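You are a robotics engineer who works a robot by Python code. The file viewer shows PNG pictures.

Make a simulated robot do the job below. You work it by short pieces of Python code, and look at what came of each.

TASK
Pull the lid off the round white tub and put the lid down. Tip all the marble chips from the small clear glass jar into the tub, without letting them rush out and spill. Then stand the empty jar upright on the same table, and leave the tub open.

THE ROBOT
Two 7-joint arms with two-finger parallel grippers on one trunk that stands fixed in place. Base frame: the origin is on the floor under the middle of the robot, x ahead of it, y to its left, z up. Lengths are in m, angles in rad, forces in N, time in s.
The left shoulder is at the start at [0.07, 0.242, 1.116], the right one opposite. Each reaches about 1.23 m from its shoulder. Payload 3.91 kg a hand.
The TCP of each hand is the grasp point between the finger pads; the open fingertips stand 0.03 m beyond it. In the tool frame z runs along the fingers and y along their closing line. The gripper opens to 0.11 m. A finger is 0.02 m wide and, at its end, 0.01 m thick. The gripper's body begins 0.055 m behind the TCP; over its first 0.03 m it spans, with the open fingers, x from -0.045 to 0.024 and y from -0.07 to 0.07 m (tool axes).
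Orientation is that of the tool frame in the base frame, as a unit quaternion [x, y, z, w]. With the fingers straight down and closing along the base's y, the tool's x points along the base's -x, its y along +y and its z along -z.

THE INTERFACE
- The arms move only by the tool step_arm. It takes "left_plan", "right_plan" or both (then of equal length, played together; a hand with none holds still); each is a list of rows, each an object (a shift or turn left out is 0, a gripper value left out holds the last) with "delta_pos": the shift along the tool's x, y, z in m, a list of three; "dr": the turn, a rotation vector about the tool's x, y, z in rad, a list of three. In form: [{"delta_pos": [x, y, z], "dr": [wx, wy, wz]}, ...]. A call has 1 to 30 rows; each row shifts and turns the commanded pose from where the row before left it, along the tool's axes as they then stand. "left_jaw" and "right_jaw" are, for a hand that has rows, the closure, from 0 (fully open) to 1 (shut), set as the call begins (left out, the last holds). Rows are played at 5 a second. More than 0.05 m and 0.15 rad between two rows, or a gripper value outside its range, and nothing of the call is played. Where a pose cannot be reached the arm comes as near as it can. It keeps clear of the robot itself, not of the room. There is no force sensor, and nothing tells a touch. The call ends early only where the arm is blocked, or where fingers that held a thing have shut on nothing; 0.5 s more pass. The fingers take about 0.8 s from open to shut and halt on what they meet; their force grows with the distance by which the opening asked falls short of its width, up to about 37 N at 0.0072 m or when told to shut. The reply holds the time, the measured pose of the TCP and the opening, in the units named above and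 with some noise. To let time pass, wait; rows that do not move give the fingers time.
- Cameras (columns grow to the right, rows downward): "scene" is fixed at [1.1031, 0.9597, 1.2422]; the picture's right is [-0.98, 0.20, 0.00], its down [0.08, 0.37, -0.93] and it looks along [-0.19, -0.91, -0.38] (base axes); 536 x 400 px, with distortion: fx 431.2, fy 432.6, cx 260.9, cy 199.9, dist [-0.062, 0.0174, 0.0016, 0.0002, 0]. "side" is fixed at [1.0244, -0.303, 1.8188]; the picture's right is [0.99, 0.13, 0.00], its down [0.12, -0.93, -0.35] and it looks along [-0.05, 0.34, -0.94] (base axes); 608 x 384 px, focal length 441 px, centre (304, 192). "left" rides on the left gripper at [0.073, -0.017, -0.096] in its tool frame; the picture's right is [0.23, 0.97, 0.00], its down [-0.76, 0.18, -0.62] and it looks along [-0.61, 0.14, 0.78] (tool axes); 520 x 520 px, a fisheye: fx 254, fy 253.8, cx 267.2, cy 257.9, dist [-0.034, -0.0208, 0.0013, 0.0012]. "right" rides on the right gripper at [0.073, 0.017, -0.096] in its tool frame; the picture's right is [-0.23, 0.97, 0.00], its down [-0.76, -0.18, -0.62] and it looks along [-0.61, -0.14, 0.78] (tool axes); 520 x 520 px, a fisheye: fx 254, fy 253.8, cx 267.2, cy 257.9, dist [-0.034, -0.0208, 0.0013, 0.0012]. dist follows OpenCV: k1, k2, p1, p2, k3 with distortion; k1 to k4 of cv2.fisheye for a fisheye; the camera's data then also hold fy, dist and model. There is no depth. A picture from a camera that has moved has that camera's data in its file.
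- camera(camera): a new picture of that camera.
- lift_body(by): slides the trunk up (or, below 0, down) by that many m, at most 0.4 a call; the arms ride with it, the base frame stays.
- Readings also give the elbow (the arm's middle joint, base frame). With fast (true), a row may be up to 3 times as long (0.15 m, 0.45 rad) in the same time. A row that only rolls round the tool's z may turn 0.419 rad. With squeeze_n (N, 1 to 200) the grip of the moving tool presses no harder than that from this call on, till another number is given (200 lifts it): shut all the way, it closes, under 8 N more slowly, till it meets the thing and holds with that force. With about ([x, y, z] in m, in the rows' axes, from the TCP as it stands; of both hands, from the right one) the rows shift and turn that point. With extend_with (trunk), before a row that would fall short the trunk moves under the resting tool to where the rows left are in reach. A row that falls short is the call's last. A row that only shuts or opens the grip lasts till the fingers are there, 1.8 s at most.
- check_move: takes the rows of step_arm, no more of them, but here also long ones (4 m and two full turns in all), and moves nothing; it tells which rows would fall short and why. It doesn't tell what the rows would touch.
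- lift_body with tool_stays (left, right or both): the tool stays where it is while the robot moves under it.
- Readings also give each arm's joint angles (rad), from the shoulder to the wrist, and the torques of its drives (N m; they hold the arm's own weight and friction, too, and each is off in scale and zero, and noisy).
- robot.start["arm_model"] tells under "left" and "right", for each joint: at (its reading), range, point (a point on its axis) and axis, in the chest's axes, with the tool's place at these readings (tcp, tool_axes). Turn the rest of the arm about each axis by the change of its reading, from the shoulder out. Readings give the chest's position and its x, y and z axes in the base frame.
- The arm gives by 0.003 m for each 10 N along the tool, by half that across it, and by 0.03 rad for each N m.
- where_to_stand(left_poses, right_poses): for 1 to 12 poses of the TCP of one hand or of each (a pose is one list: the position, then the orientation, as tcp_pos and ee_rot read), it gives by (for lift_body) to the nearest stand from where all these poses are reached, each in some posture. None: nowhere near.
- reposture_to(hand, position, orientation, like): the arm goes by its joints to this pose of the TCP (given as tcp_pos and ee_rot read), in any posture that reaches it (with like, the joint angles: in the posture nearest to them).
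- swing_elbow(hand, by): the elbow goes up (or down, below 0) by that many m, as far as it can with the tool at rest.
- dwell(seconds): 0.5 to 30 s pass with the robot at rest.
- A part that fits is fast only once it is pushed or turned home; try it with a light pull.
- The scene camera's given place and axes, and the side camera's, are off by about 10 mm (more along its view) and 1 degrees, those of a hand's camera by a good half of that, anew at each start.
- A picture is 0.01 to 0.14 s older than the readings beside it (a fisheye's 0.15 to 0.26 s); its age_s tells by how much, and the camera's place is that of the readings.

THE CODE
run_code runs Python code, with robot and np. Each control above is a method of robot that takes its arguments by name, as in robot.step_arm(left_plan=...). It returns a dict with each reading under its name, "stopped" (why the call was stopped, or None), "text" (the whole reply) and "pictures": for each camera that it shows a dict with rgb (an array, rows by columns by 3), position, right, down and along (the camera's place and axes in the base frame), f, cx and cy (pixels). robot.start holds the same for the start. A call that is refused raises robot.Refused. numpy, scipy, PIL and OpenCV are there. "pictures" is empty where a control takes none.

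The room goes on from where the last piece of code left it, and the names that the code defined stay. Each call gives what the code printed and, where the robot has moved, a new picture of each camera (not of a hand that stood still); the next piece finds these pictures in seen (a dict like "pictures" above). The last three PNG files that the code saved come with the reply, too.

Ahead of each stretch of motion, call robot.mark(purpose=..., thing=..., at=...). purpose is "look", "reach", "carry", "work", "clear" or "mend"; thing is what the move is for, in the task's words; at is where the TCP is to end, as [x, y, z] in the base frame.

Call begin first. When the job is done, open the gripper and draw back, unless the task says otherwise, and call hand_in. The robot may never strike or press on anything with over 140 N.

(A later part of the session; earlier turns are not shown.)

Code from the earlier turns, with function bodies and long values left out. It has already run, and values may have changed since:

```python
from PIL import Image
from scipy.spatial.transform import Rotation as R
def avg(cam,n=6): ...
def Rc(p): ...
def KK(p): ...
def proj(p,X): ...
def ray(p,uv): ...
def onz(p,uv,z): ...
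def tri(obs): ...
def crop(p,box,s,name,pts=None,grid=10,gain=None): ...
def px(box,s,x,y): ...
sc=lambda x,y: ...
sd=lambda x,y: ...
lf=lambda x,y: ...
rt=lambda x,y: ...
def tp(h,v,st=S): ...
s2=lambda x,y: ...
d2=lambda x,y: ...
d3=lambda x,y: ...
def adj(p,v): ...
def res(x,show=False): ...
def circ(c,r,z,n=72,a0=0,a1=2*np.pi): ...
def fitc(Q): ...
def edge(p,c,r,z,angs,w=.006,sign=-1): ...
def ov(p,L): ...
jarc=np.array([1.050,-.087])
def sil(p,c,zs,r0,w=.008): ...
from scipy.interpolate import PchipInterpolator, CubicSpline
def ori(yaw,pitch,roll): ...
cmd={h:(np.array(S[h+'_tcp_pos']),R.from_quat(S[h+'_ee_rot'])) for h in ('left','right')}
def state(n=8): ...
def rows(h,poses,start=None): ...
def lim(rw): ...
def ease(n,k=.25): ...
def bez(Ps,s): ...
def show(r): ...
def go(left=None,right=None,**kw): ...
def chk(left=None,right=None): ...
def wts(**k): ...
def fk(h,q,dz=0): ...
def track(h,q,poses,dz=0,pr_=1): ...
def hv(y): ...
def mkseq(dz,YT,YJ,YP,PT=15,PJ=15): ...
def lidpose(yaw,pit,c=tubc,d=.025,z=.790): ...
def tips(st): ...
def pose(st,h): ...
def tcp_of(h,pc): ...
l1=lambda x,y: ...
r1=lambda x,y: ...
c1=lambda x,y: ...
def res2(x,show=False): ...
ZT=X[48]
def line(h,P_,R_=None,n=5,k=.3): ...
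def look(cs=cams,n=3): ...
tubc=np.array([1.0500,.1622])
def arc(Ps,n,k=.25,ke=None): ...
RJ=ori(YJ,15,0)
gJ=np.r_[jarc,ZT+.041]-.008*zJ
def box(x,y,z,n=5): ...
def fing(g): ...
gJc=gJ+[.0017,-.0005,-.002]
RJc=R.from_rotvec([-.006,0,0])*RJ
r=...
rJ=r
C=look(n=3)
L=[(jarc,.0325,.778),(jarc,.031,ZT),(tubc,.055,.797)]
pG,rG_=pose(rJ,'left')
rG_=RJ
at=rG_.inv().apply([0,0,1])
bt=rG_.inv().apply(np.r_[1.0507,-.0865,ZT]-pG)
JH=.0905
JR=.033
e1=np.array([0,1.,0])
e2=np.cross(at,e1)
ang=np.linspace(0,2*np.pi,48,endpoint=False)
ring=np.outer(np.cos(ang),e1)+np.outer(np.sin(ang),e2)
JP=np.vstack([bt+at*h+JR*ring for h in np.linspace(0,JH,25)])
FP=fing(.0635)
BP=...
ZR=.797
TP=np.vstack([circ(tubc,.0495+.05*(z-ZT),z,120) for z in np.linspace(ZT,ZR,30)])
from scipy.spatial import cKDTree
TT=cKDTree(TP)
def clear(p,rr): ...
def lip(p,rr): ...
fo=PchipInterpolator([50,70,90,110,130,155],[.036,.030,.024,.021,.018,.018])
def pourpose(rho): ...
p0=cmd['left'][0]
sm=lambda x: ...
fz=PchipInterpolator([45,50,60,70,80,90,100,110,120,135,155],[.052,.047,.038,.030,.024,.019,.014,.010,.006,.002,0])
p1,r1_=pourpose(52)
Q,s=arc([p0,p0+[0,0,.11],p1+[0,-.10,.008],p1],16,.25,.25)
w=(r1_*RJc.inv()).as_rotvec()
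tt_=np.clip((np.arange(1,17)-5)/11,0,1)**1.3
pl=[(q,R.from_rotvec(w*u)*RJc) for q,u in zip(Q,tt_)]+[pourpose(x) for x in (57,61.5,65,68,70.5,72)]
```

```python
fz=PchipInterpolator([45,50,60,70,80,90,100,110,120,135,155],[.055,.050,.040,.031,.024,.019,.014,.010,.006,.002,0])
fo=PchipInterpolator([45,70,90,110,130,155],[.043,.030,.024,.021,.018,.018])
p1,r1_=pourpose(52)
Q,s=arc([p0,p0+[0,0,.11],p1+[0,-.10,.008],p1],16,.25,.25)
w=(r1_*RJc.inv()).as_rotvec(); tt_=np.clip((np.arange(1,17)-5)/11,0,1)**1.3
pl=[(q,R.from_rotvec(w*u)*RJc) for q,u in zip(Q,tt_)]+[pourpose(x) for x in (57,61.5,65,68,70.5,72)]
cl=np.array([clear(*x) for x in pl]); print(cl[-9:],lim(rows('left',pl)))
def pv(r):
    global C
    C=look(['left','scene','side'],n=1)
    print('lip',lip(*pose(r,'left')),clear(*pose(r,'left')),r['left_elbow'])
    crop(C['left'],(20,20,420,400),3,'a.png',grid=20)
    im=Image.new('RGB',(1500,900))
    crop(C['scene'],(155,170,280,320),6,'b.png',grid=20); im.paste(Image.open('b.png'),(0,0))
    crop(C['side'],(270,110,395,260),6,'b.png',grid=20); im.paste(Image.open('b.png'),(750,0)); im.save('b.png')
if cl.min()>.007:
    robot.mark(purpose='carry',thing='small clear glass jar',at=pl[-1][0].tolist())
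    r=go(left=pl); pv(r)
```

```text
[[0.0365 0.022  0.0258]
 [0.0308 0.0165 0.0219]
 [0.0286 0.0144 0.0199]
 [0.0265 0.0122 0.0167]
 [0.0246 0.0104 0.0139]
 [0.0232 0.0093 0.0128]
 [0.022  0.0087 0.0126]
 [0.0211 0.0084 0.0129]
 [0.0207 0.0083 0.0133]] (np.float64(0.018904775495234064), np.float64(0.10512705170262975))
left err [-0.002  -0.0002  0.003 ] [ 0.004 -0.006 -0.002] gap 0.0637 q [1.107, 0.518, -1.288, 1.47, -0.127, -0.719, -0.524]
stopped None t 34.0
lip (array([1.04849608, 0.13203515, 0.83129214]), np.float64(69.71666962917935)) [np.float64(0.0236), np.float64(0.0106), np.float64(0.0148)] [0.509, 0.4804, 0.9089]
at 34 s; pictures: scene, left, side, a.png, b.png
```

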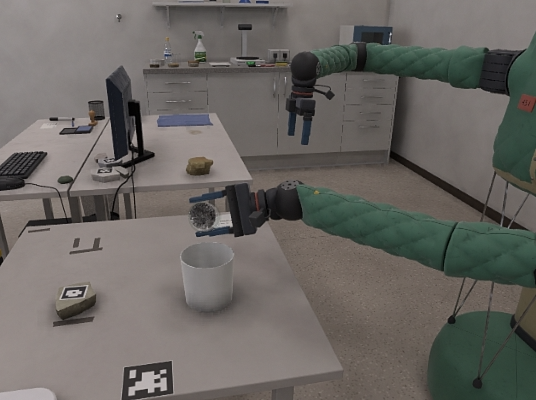

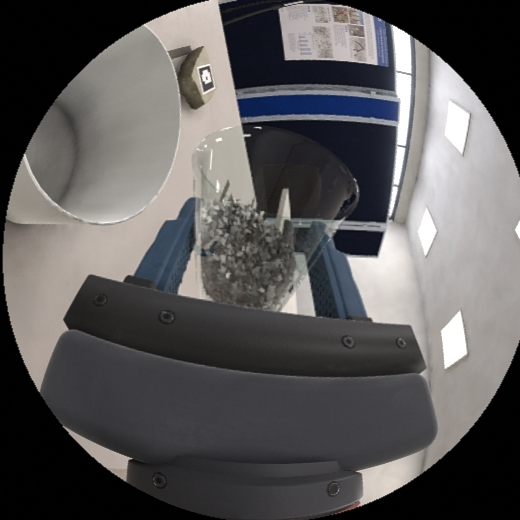

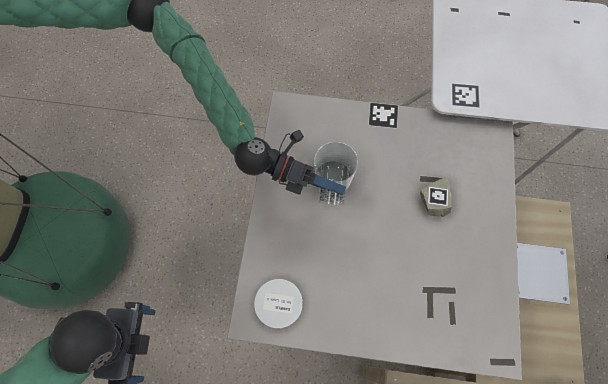

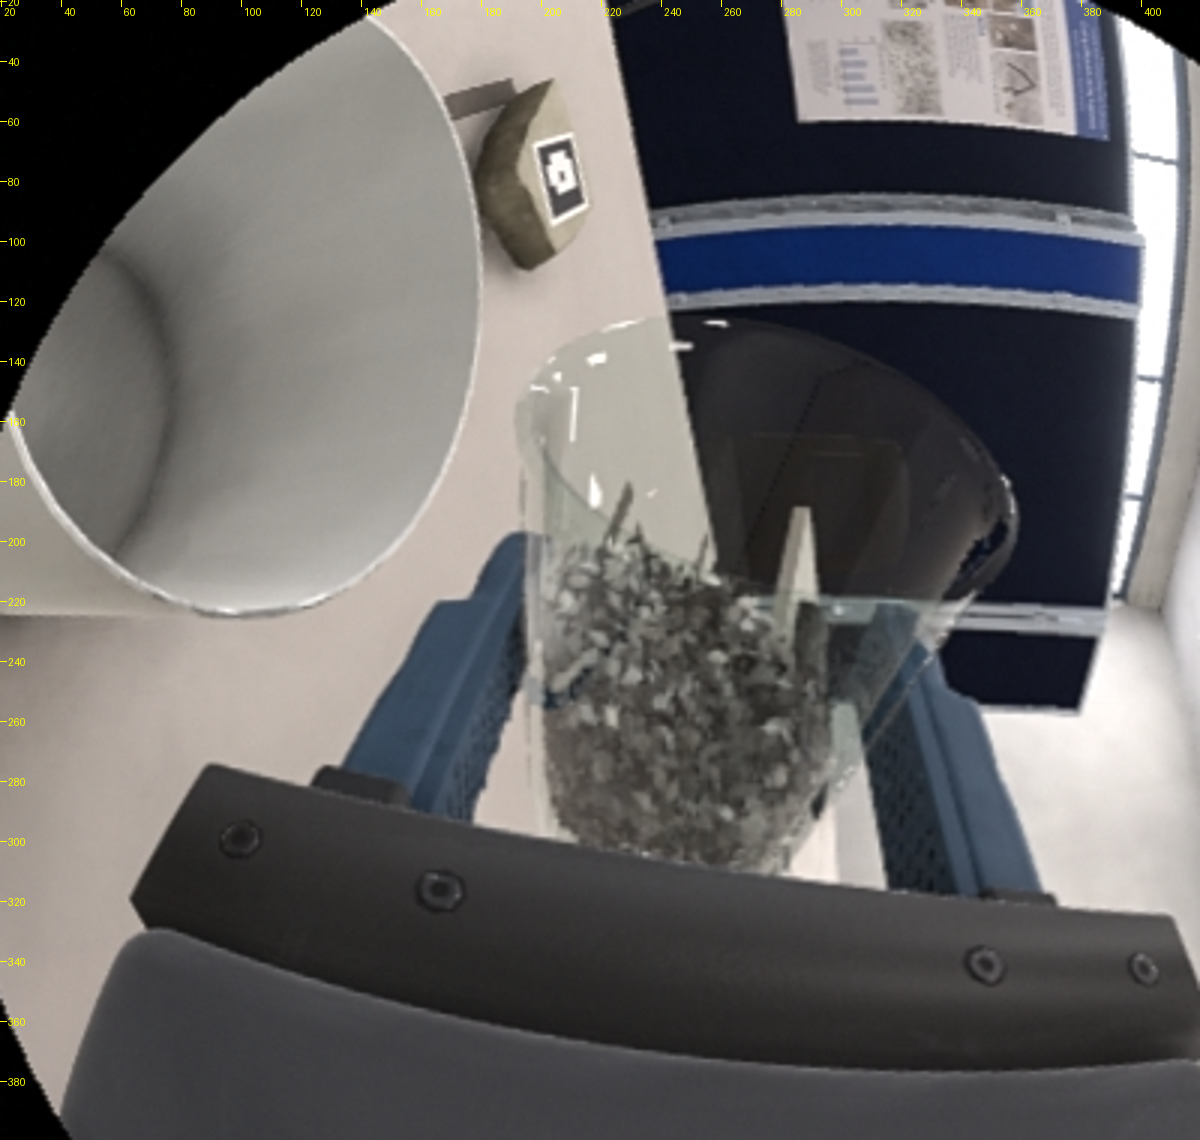

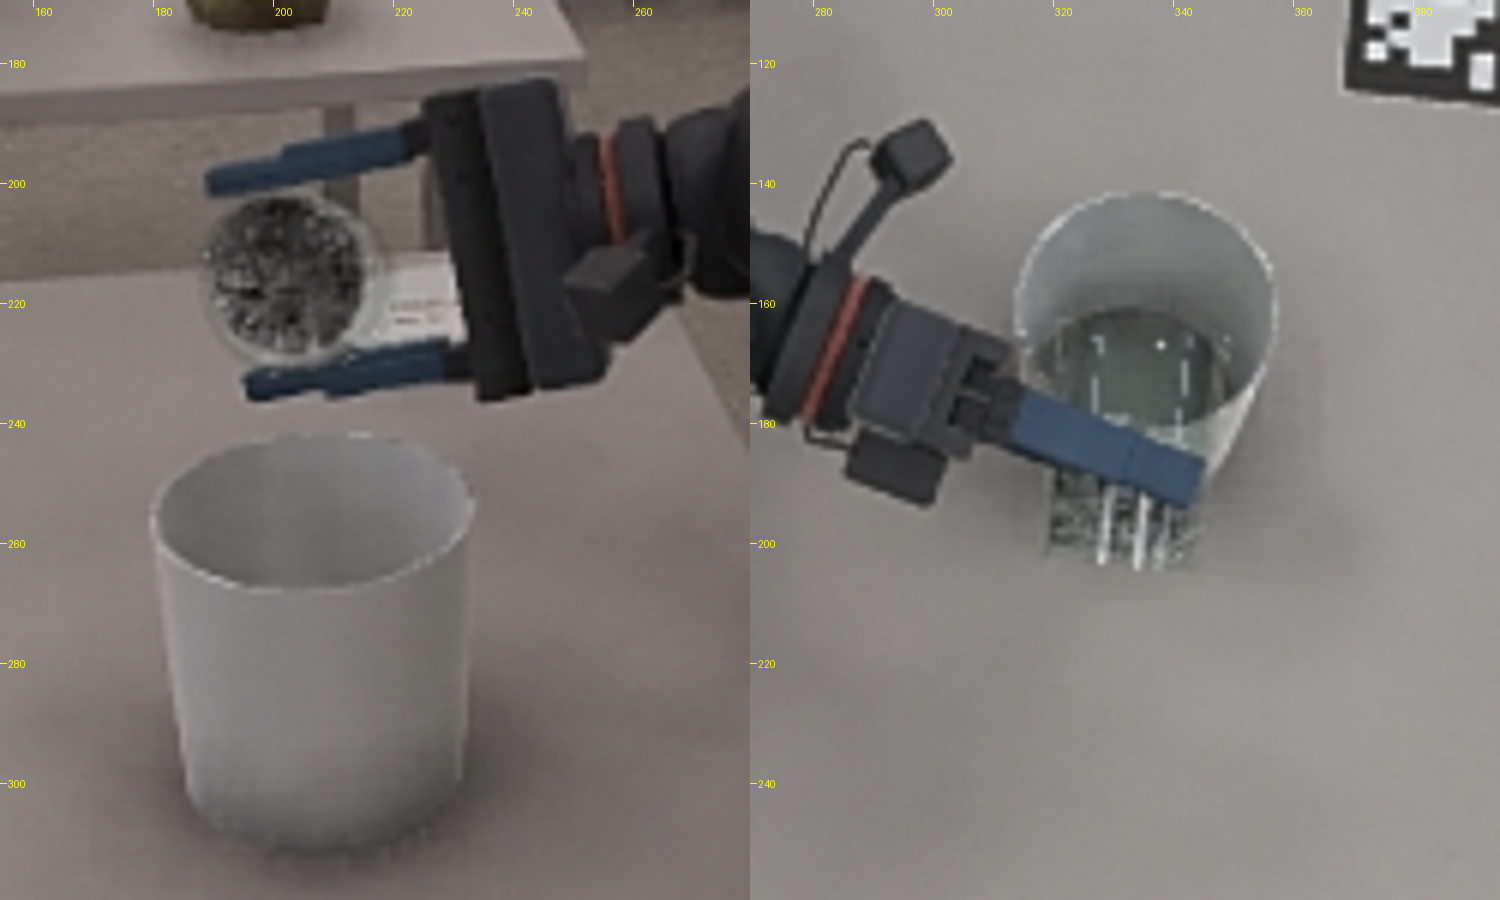

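```python
def pp(rho):
    p,rr=pourpose(rho); return p+np.array([.001,0,-.002])*np.clip((rho-72)/15,0,1),rr
rh=np.r_[np.linspace(72,86,10)[1:],np.linspace(86,98,16)[1:]]
pl=[pp(x) for x in rh]
robot.mark(purpose='work',thing='marble chips from the jar into the tub',at=pp(140)[0].tolist())
r=go(left=pl); pv(r)
```

```text
left err [-0.0015 -0.0017  0.002 ] [ 0.006 -0.001 -0.004] gap 0.0637 q [0.983, 0.501, -1.08, 1.466, -0.122, -0.639, -0.257]
stopped None t 39.7
lip (array([1.05114477, 0.13763276, 0.81360129]), np.float64(94.92968033769834)) [np.float64(0.0193), np.float64(0.0123), np.float64(0.0188)] [0.4901, 0.473, 0.8581]
at 40 s; pictures: scene, left, side, a.png, b.png
```

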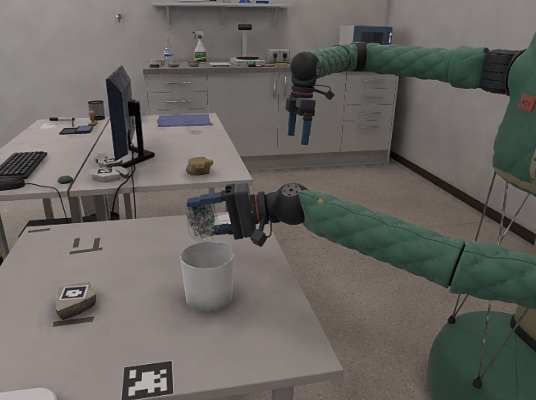

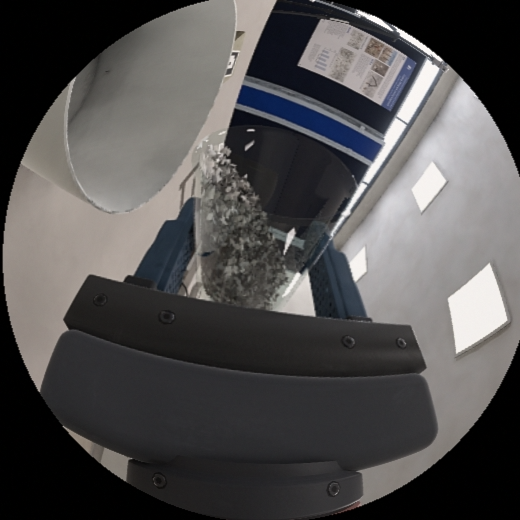

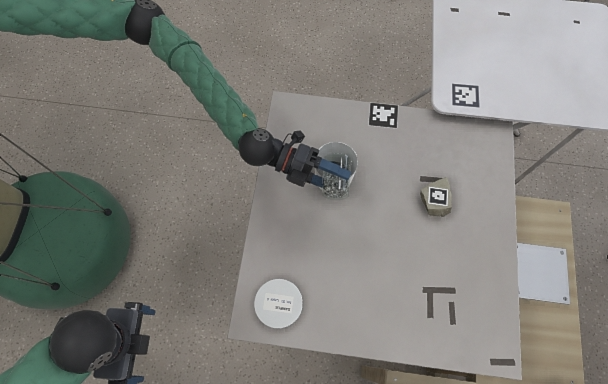

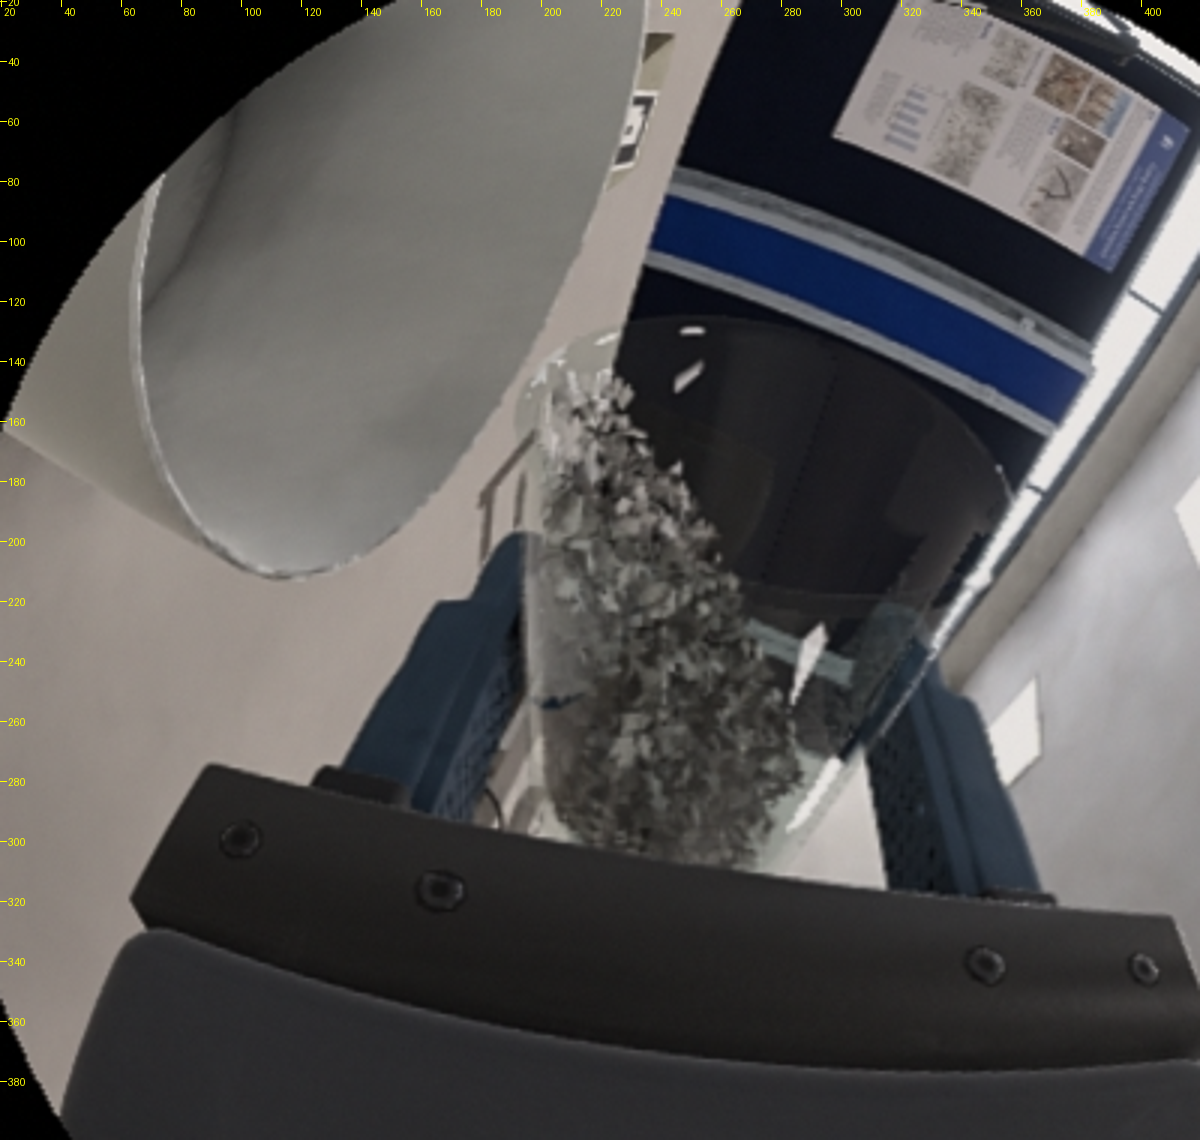

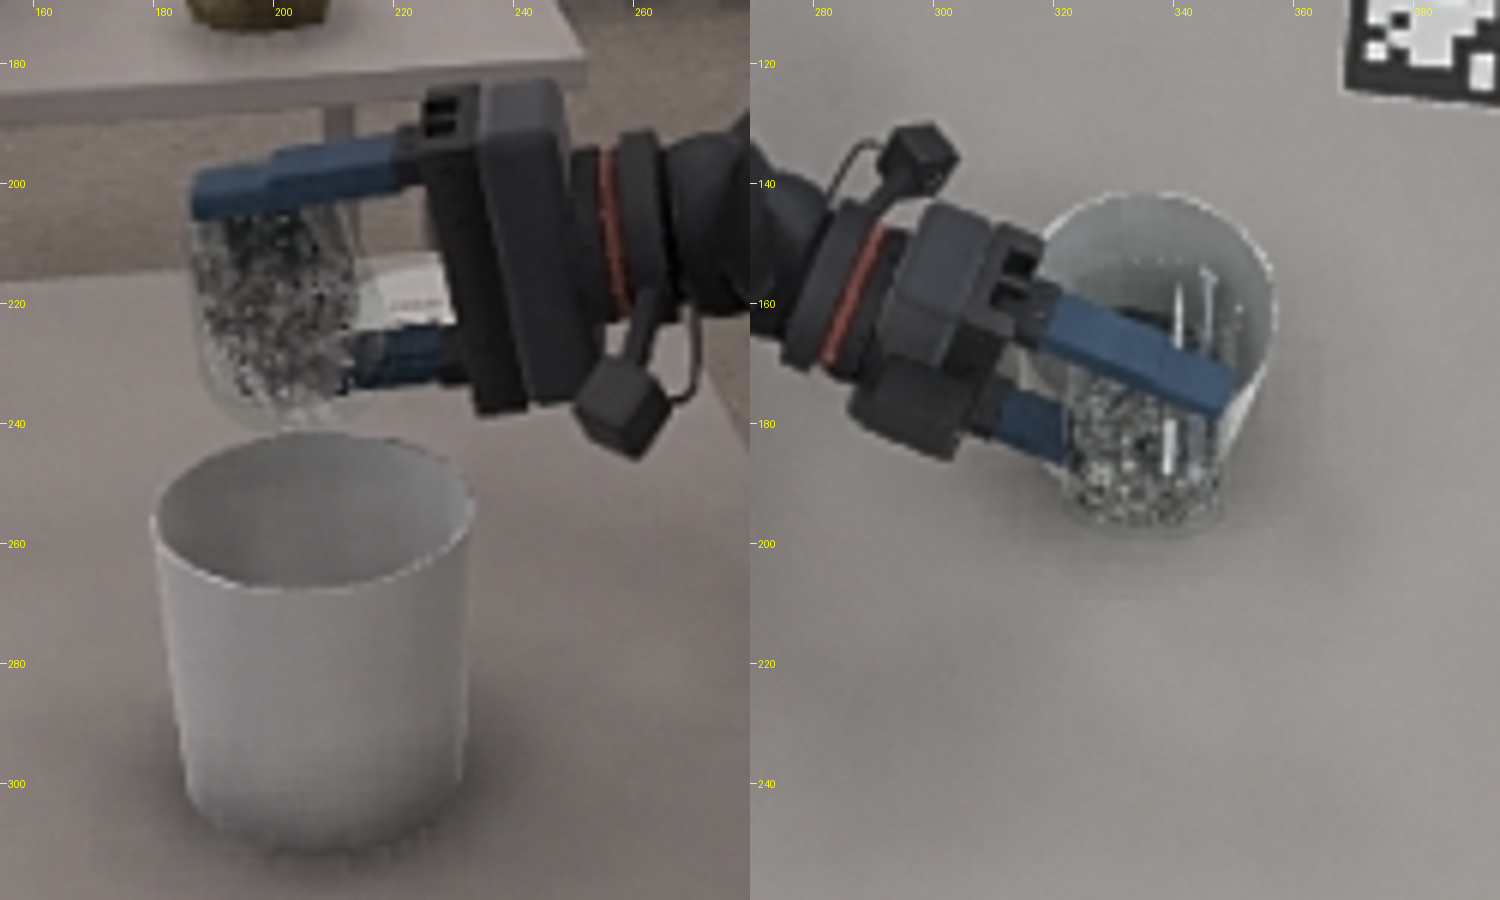

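```python
def pp(rho):
    p,rr=pourpose(rho); return p+np.array([.001,0,-.002])*np.clip((rho-72)/15,0,1)+np.array([0,.002,-.002])*np.clip((rho-98)/5,0,1),rr
pl=[pp(x) for x in np.linspace(98,112,31)[1:]]; print(np.min([clear(*x) for x in pl],0))
r=go(left=pl); pv(r)
```

```text
[0.0161 0.0079 0.0165]
left err [-0.0021  0.0002  0.0028] [ 0.009  0.001 -0.002] gap 0.0637 q [0.923, 0.494, -0.981, 1.471, -0.112, -0.6, -0.108]
stopped None t 47.1
lip (array([1.05103595, 0.14375548, 0.80653205]), np.float64(108.29594020129471)) [np.float64(0.0206), np.float64(0.0113), np.float64(0.0193)] [0.4739, 0.4709, 0.8353]
at 47 s; pictures: scene, left, side, a.png, b.png
```

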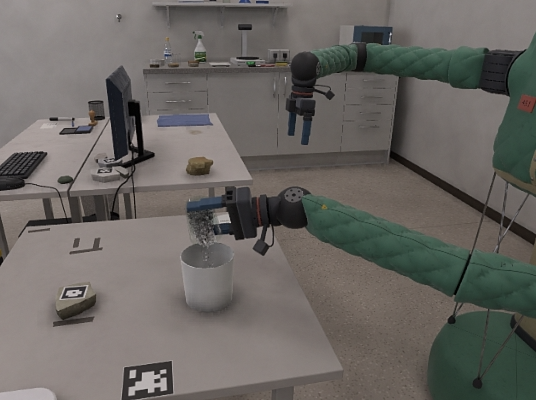

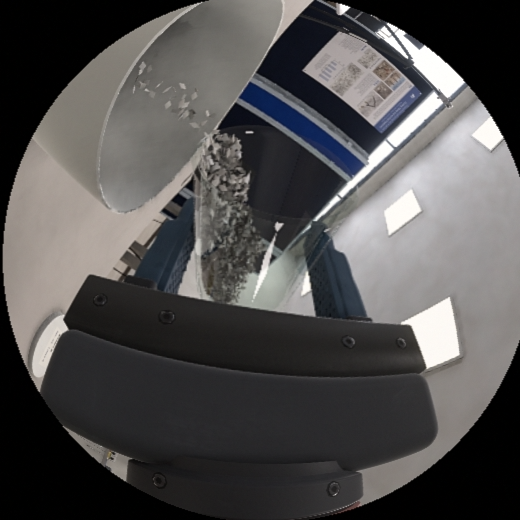

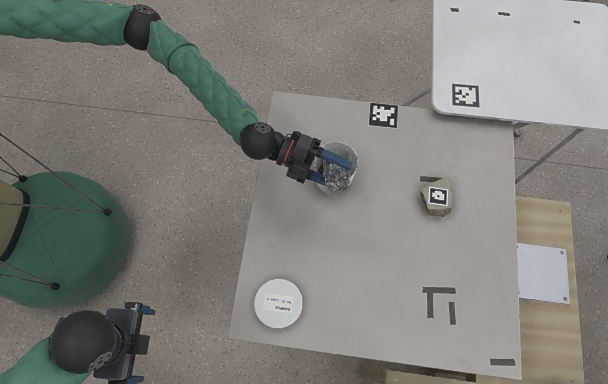

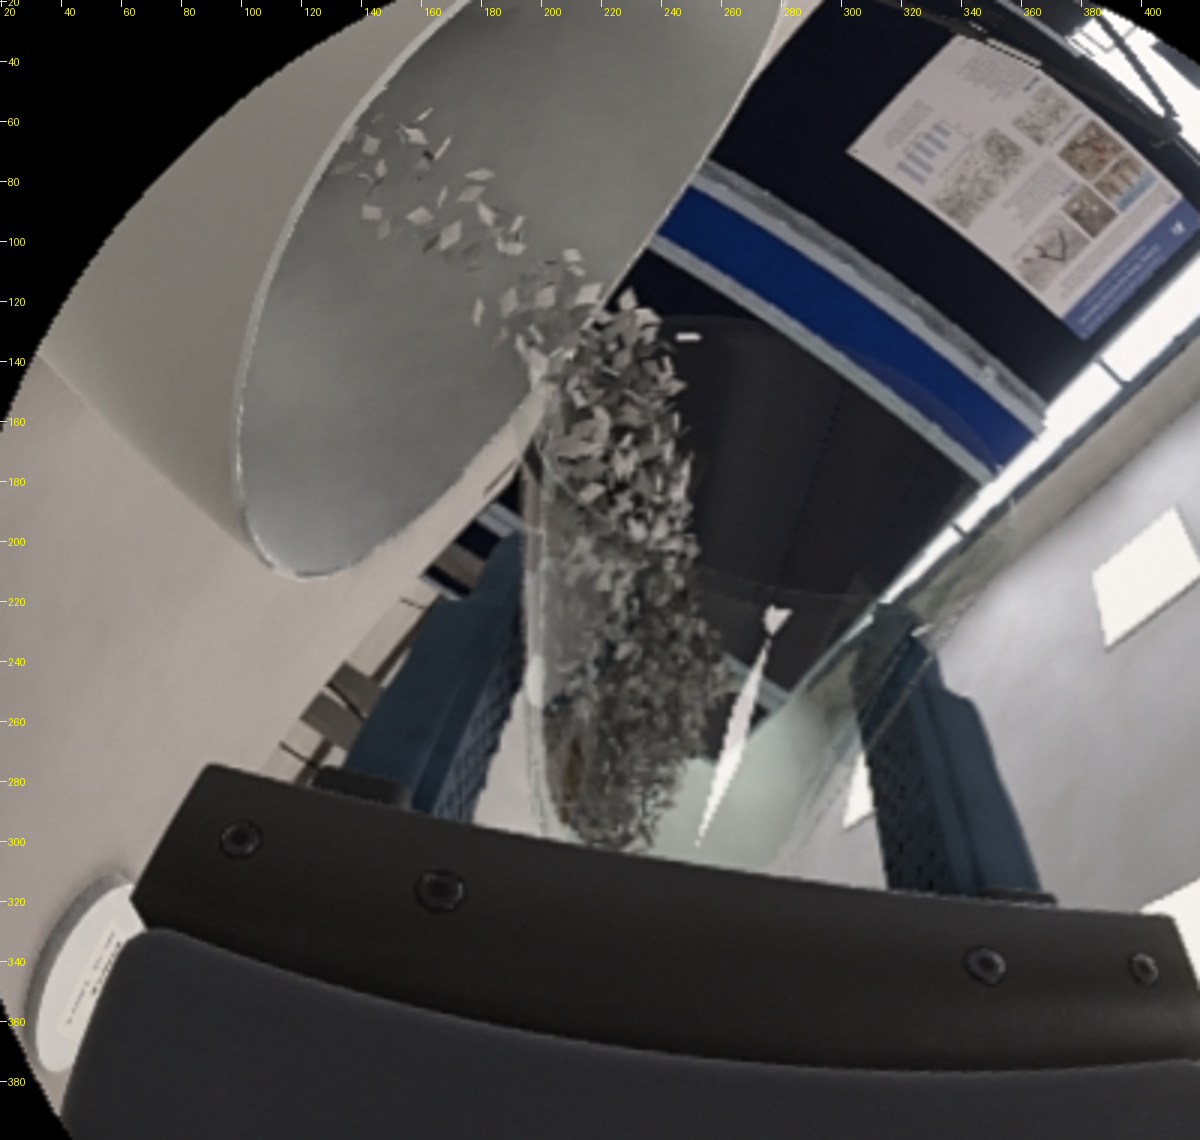

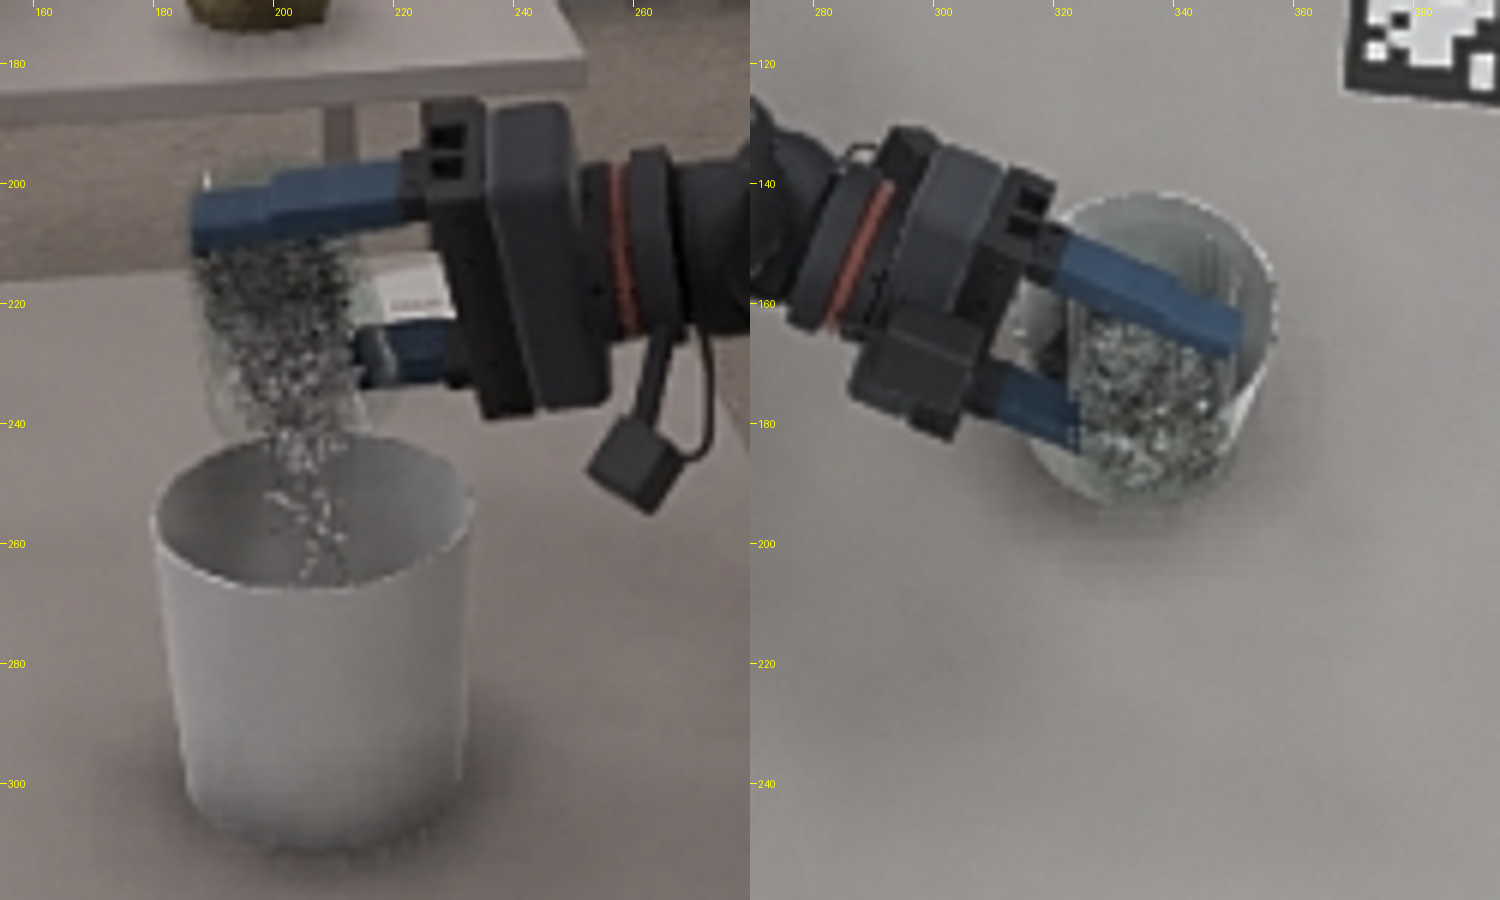

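```python
pl=[pp(x) for x in np.linspace(112,125,31)[1:]]; print(np.min([clear(*x) for x in pl],0))
r=go(left=pl); pv(r)
```

```text
[0.0178 0.0094 0.0171]
left err [-0.0023  0.0009  0.0018] [ 0.006 -0.003 -0.002] gap 0.0636 q [0.859, 0.476, -0.873, 1.473, -0.093, -0.553, 0.012]
stopped None t 55.0
lip (array([1.05156079, 0.14673169, 0.80060114]), np.float64(120.92020841829309)) [np.float64(0.0234), np.float64(0.0136), np.float64(0.0195)] [0.4593, 0.4646, 0.8095]
at 55 s; pictures: scene, left, side, a.png, b.png
```

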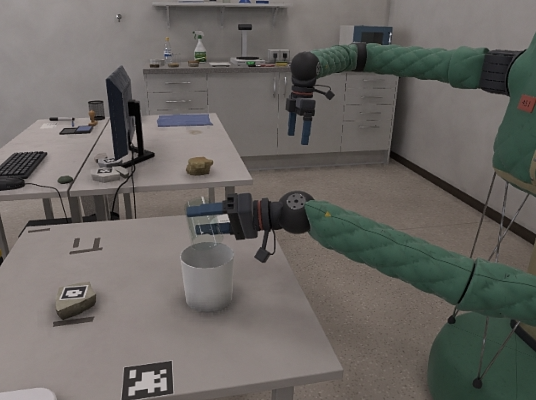

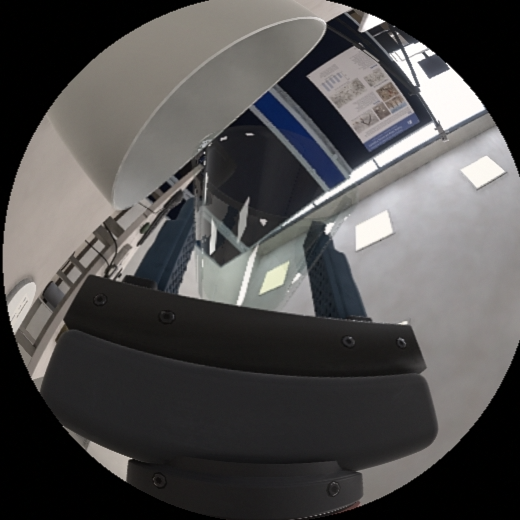

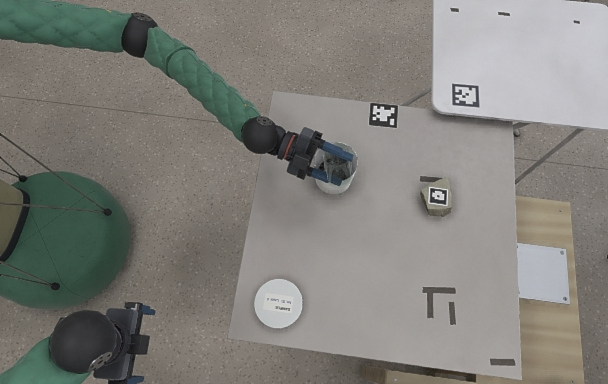

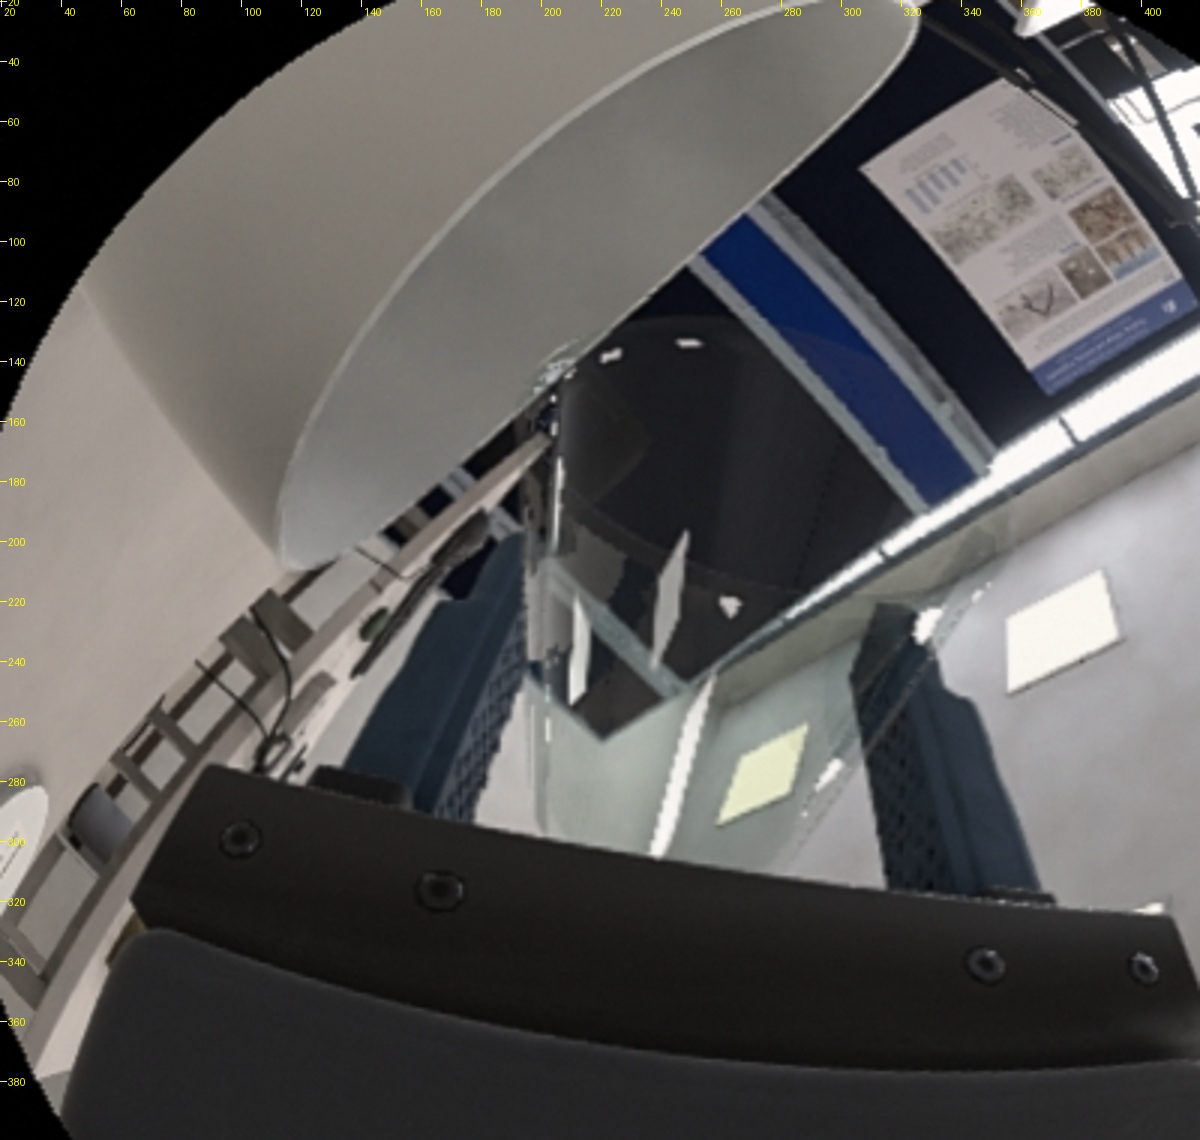

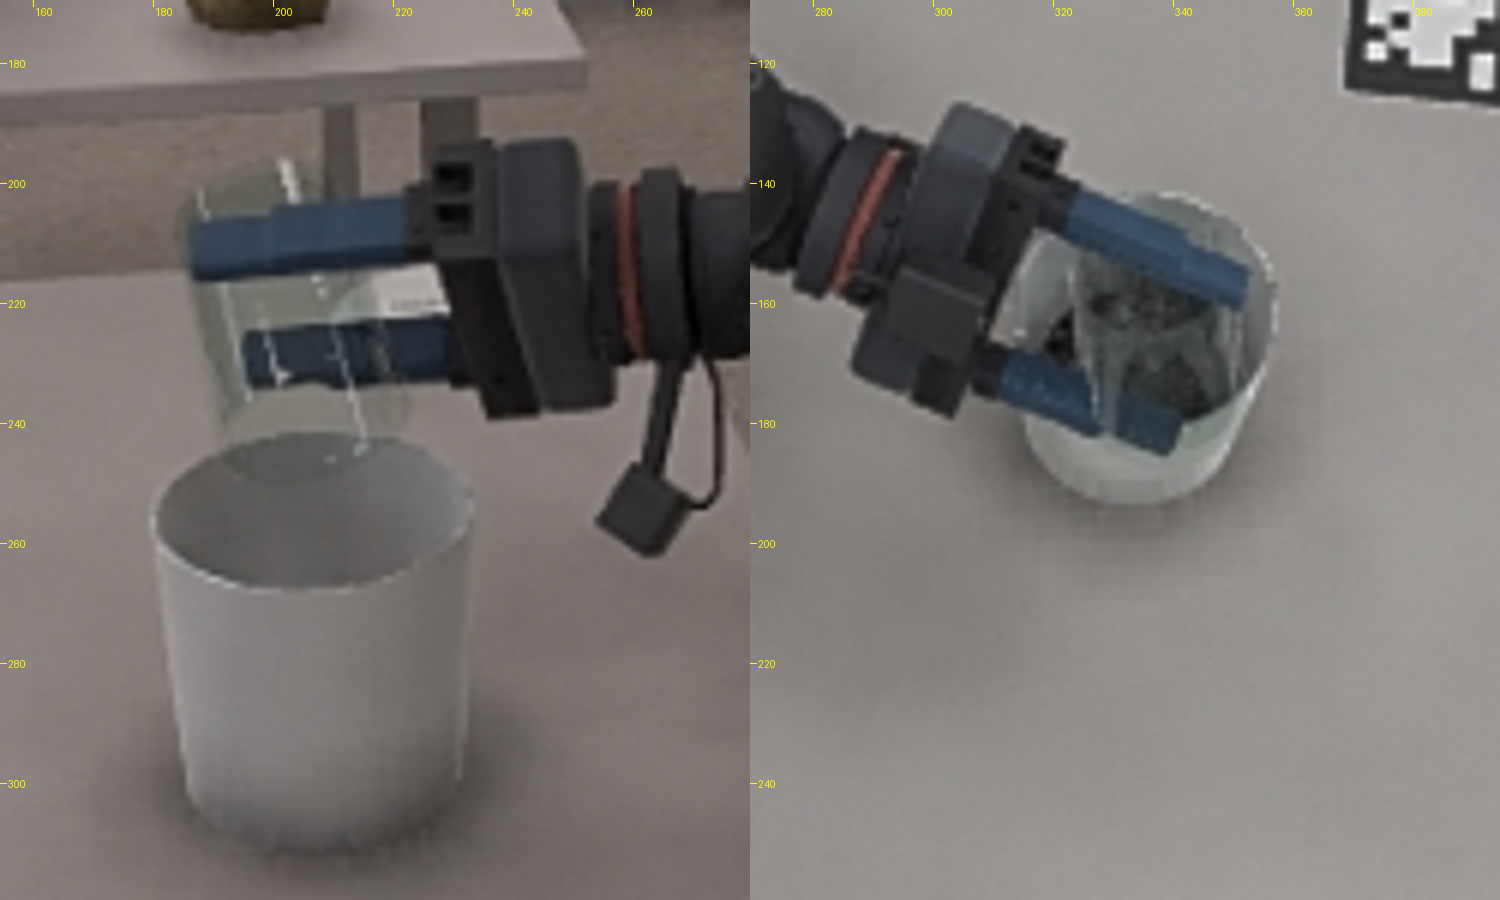

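```python
pl=[pp(125+15*u) for u in ease(9,.25)]; pl+=[pl[-1]]*2; print(np.min([clear(*x) for x in pl],0))
r=go(left=pl); pv(r)
crop(C['left'],(170,105,380,320),5,'c.png',grid=20)
```

```text
[0.0212 0.0123 0.0174]
left err [-0.001   0.0005  0.0024] [ 0.008  0.001 -0.008] gap 0.0636 q [0.803, 0.454, -0.768, 1.471, -0.03, -0.508, 0.129]
stopped None t 57.3
lip (array([1.05426612, 0.14764267, 0.79746959]), np.float64(134.77947979754228)) [np.float64(0.0279), np.float64(0.021), np.float64(0.0215)] [0.4471, 0.4535, 0.7871]
at 57 s; pictures: scene, left, side, a.png, b.png, c.png
```

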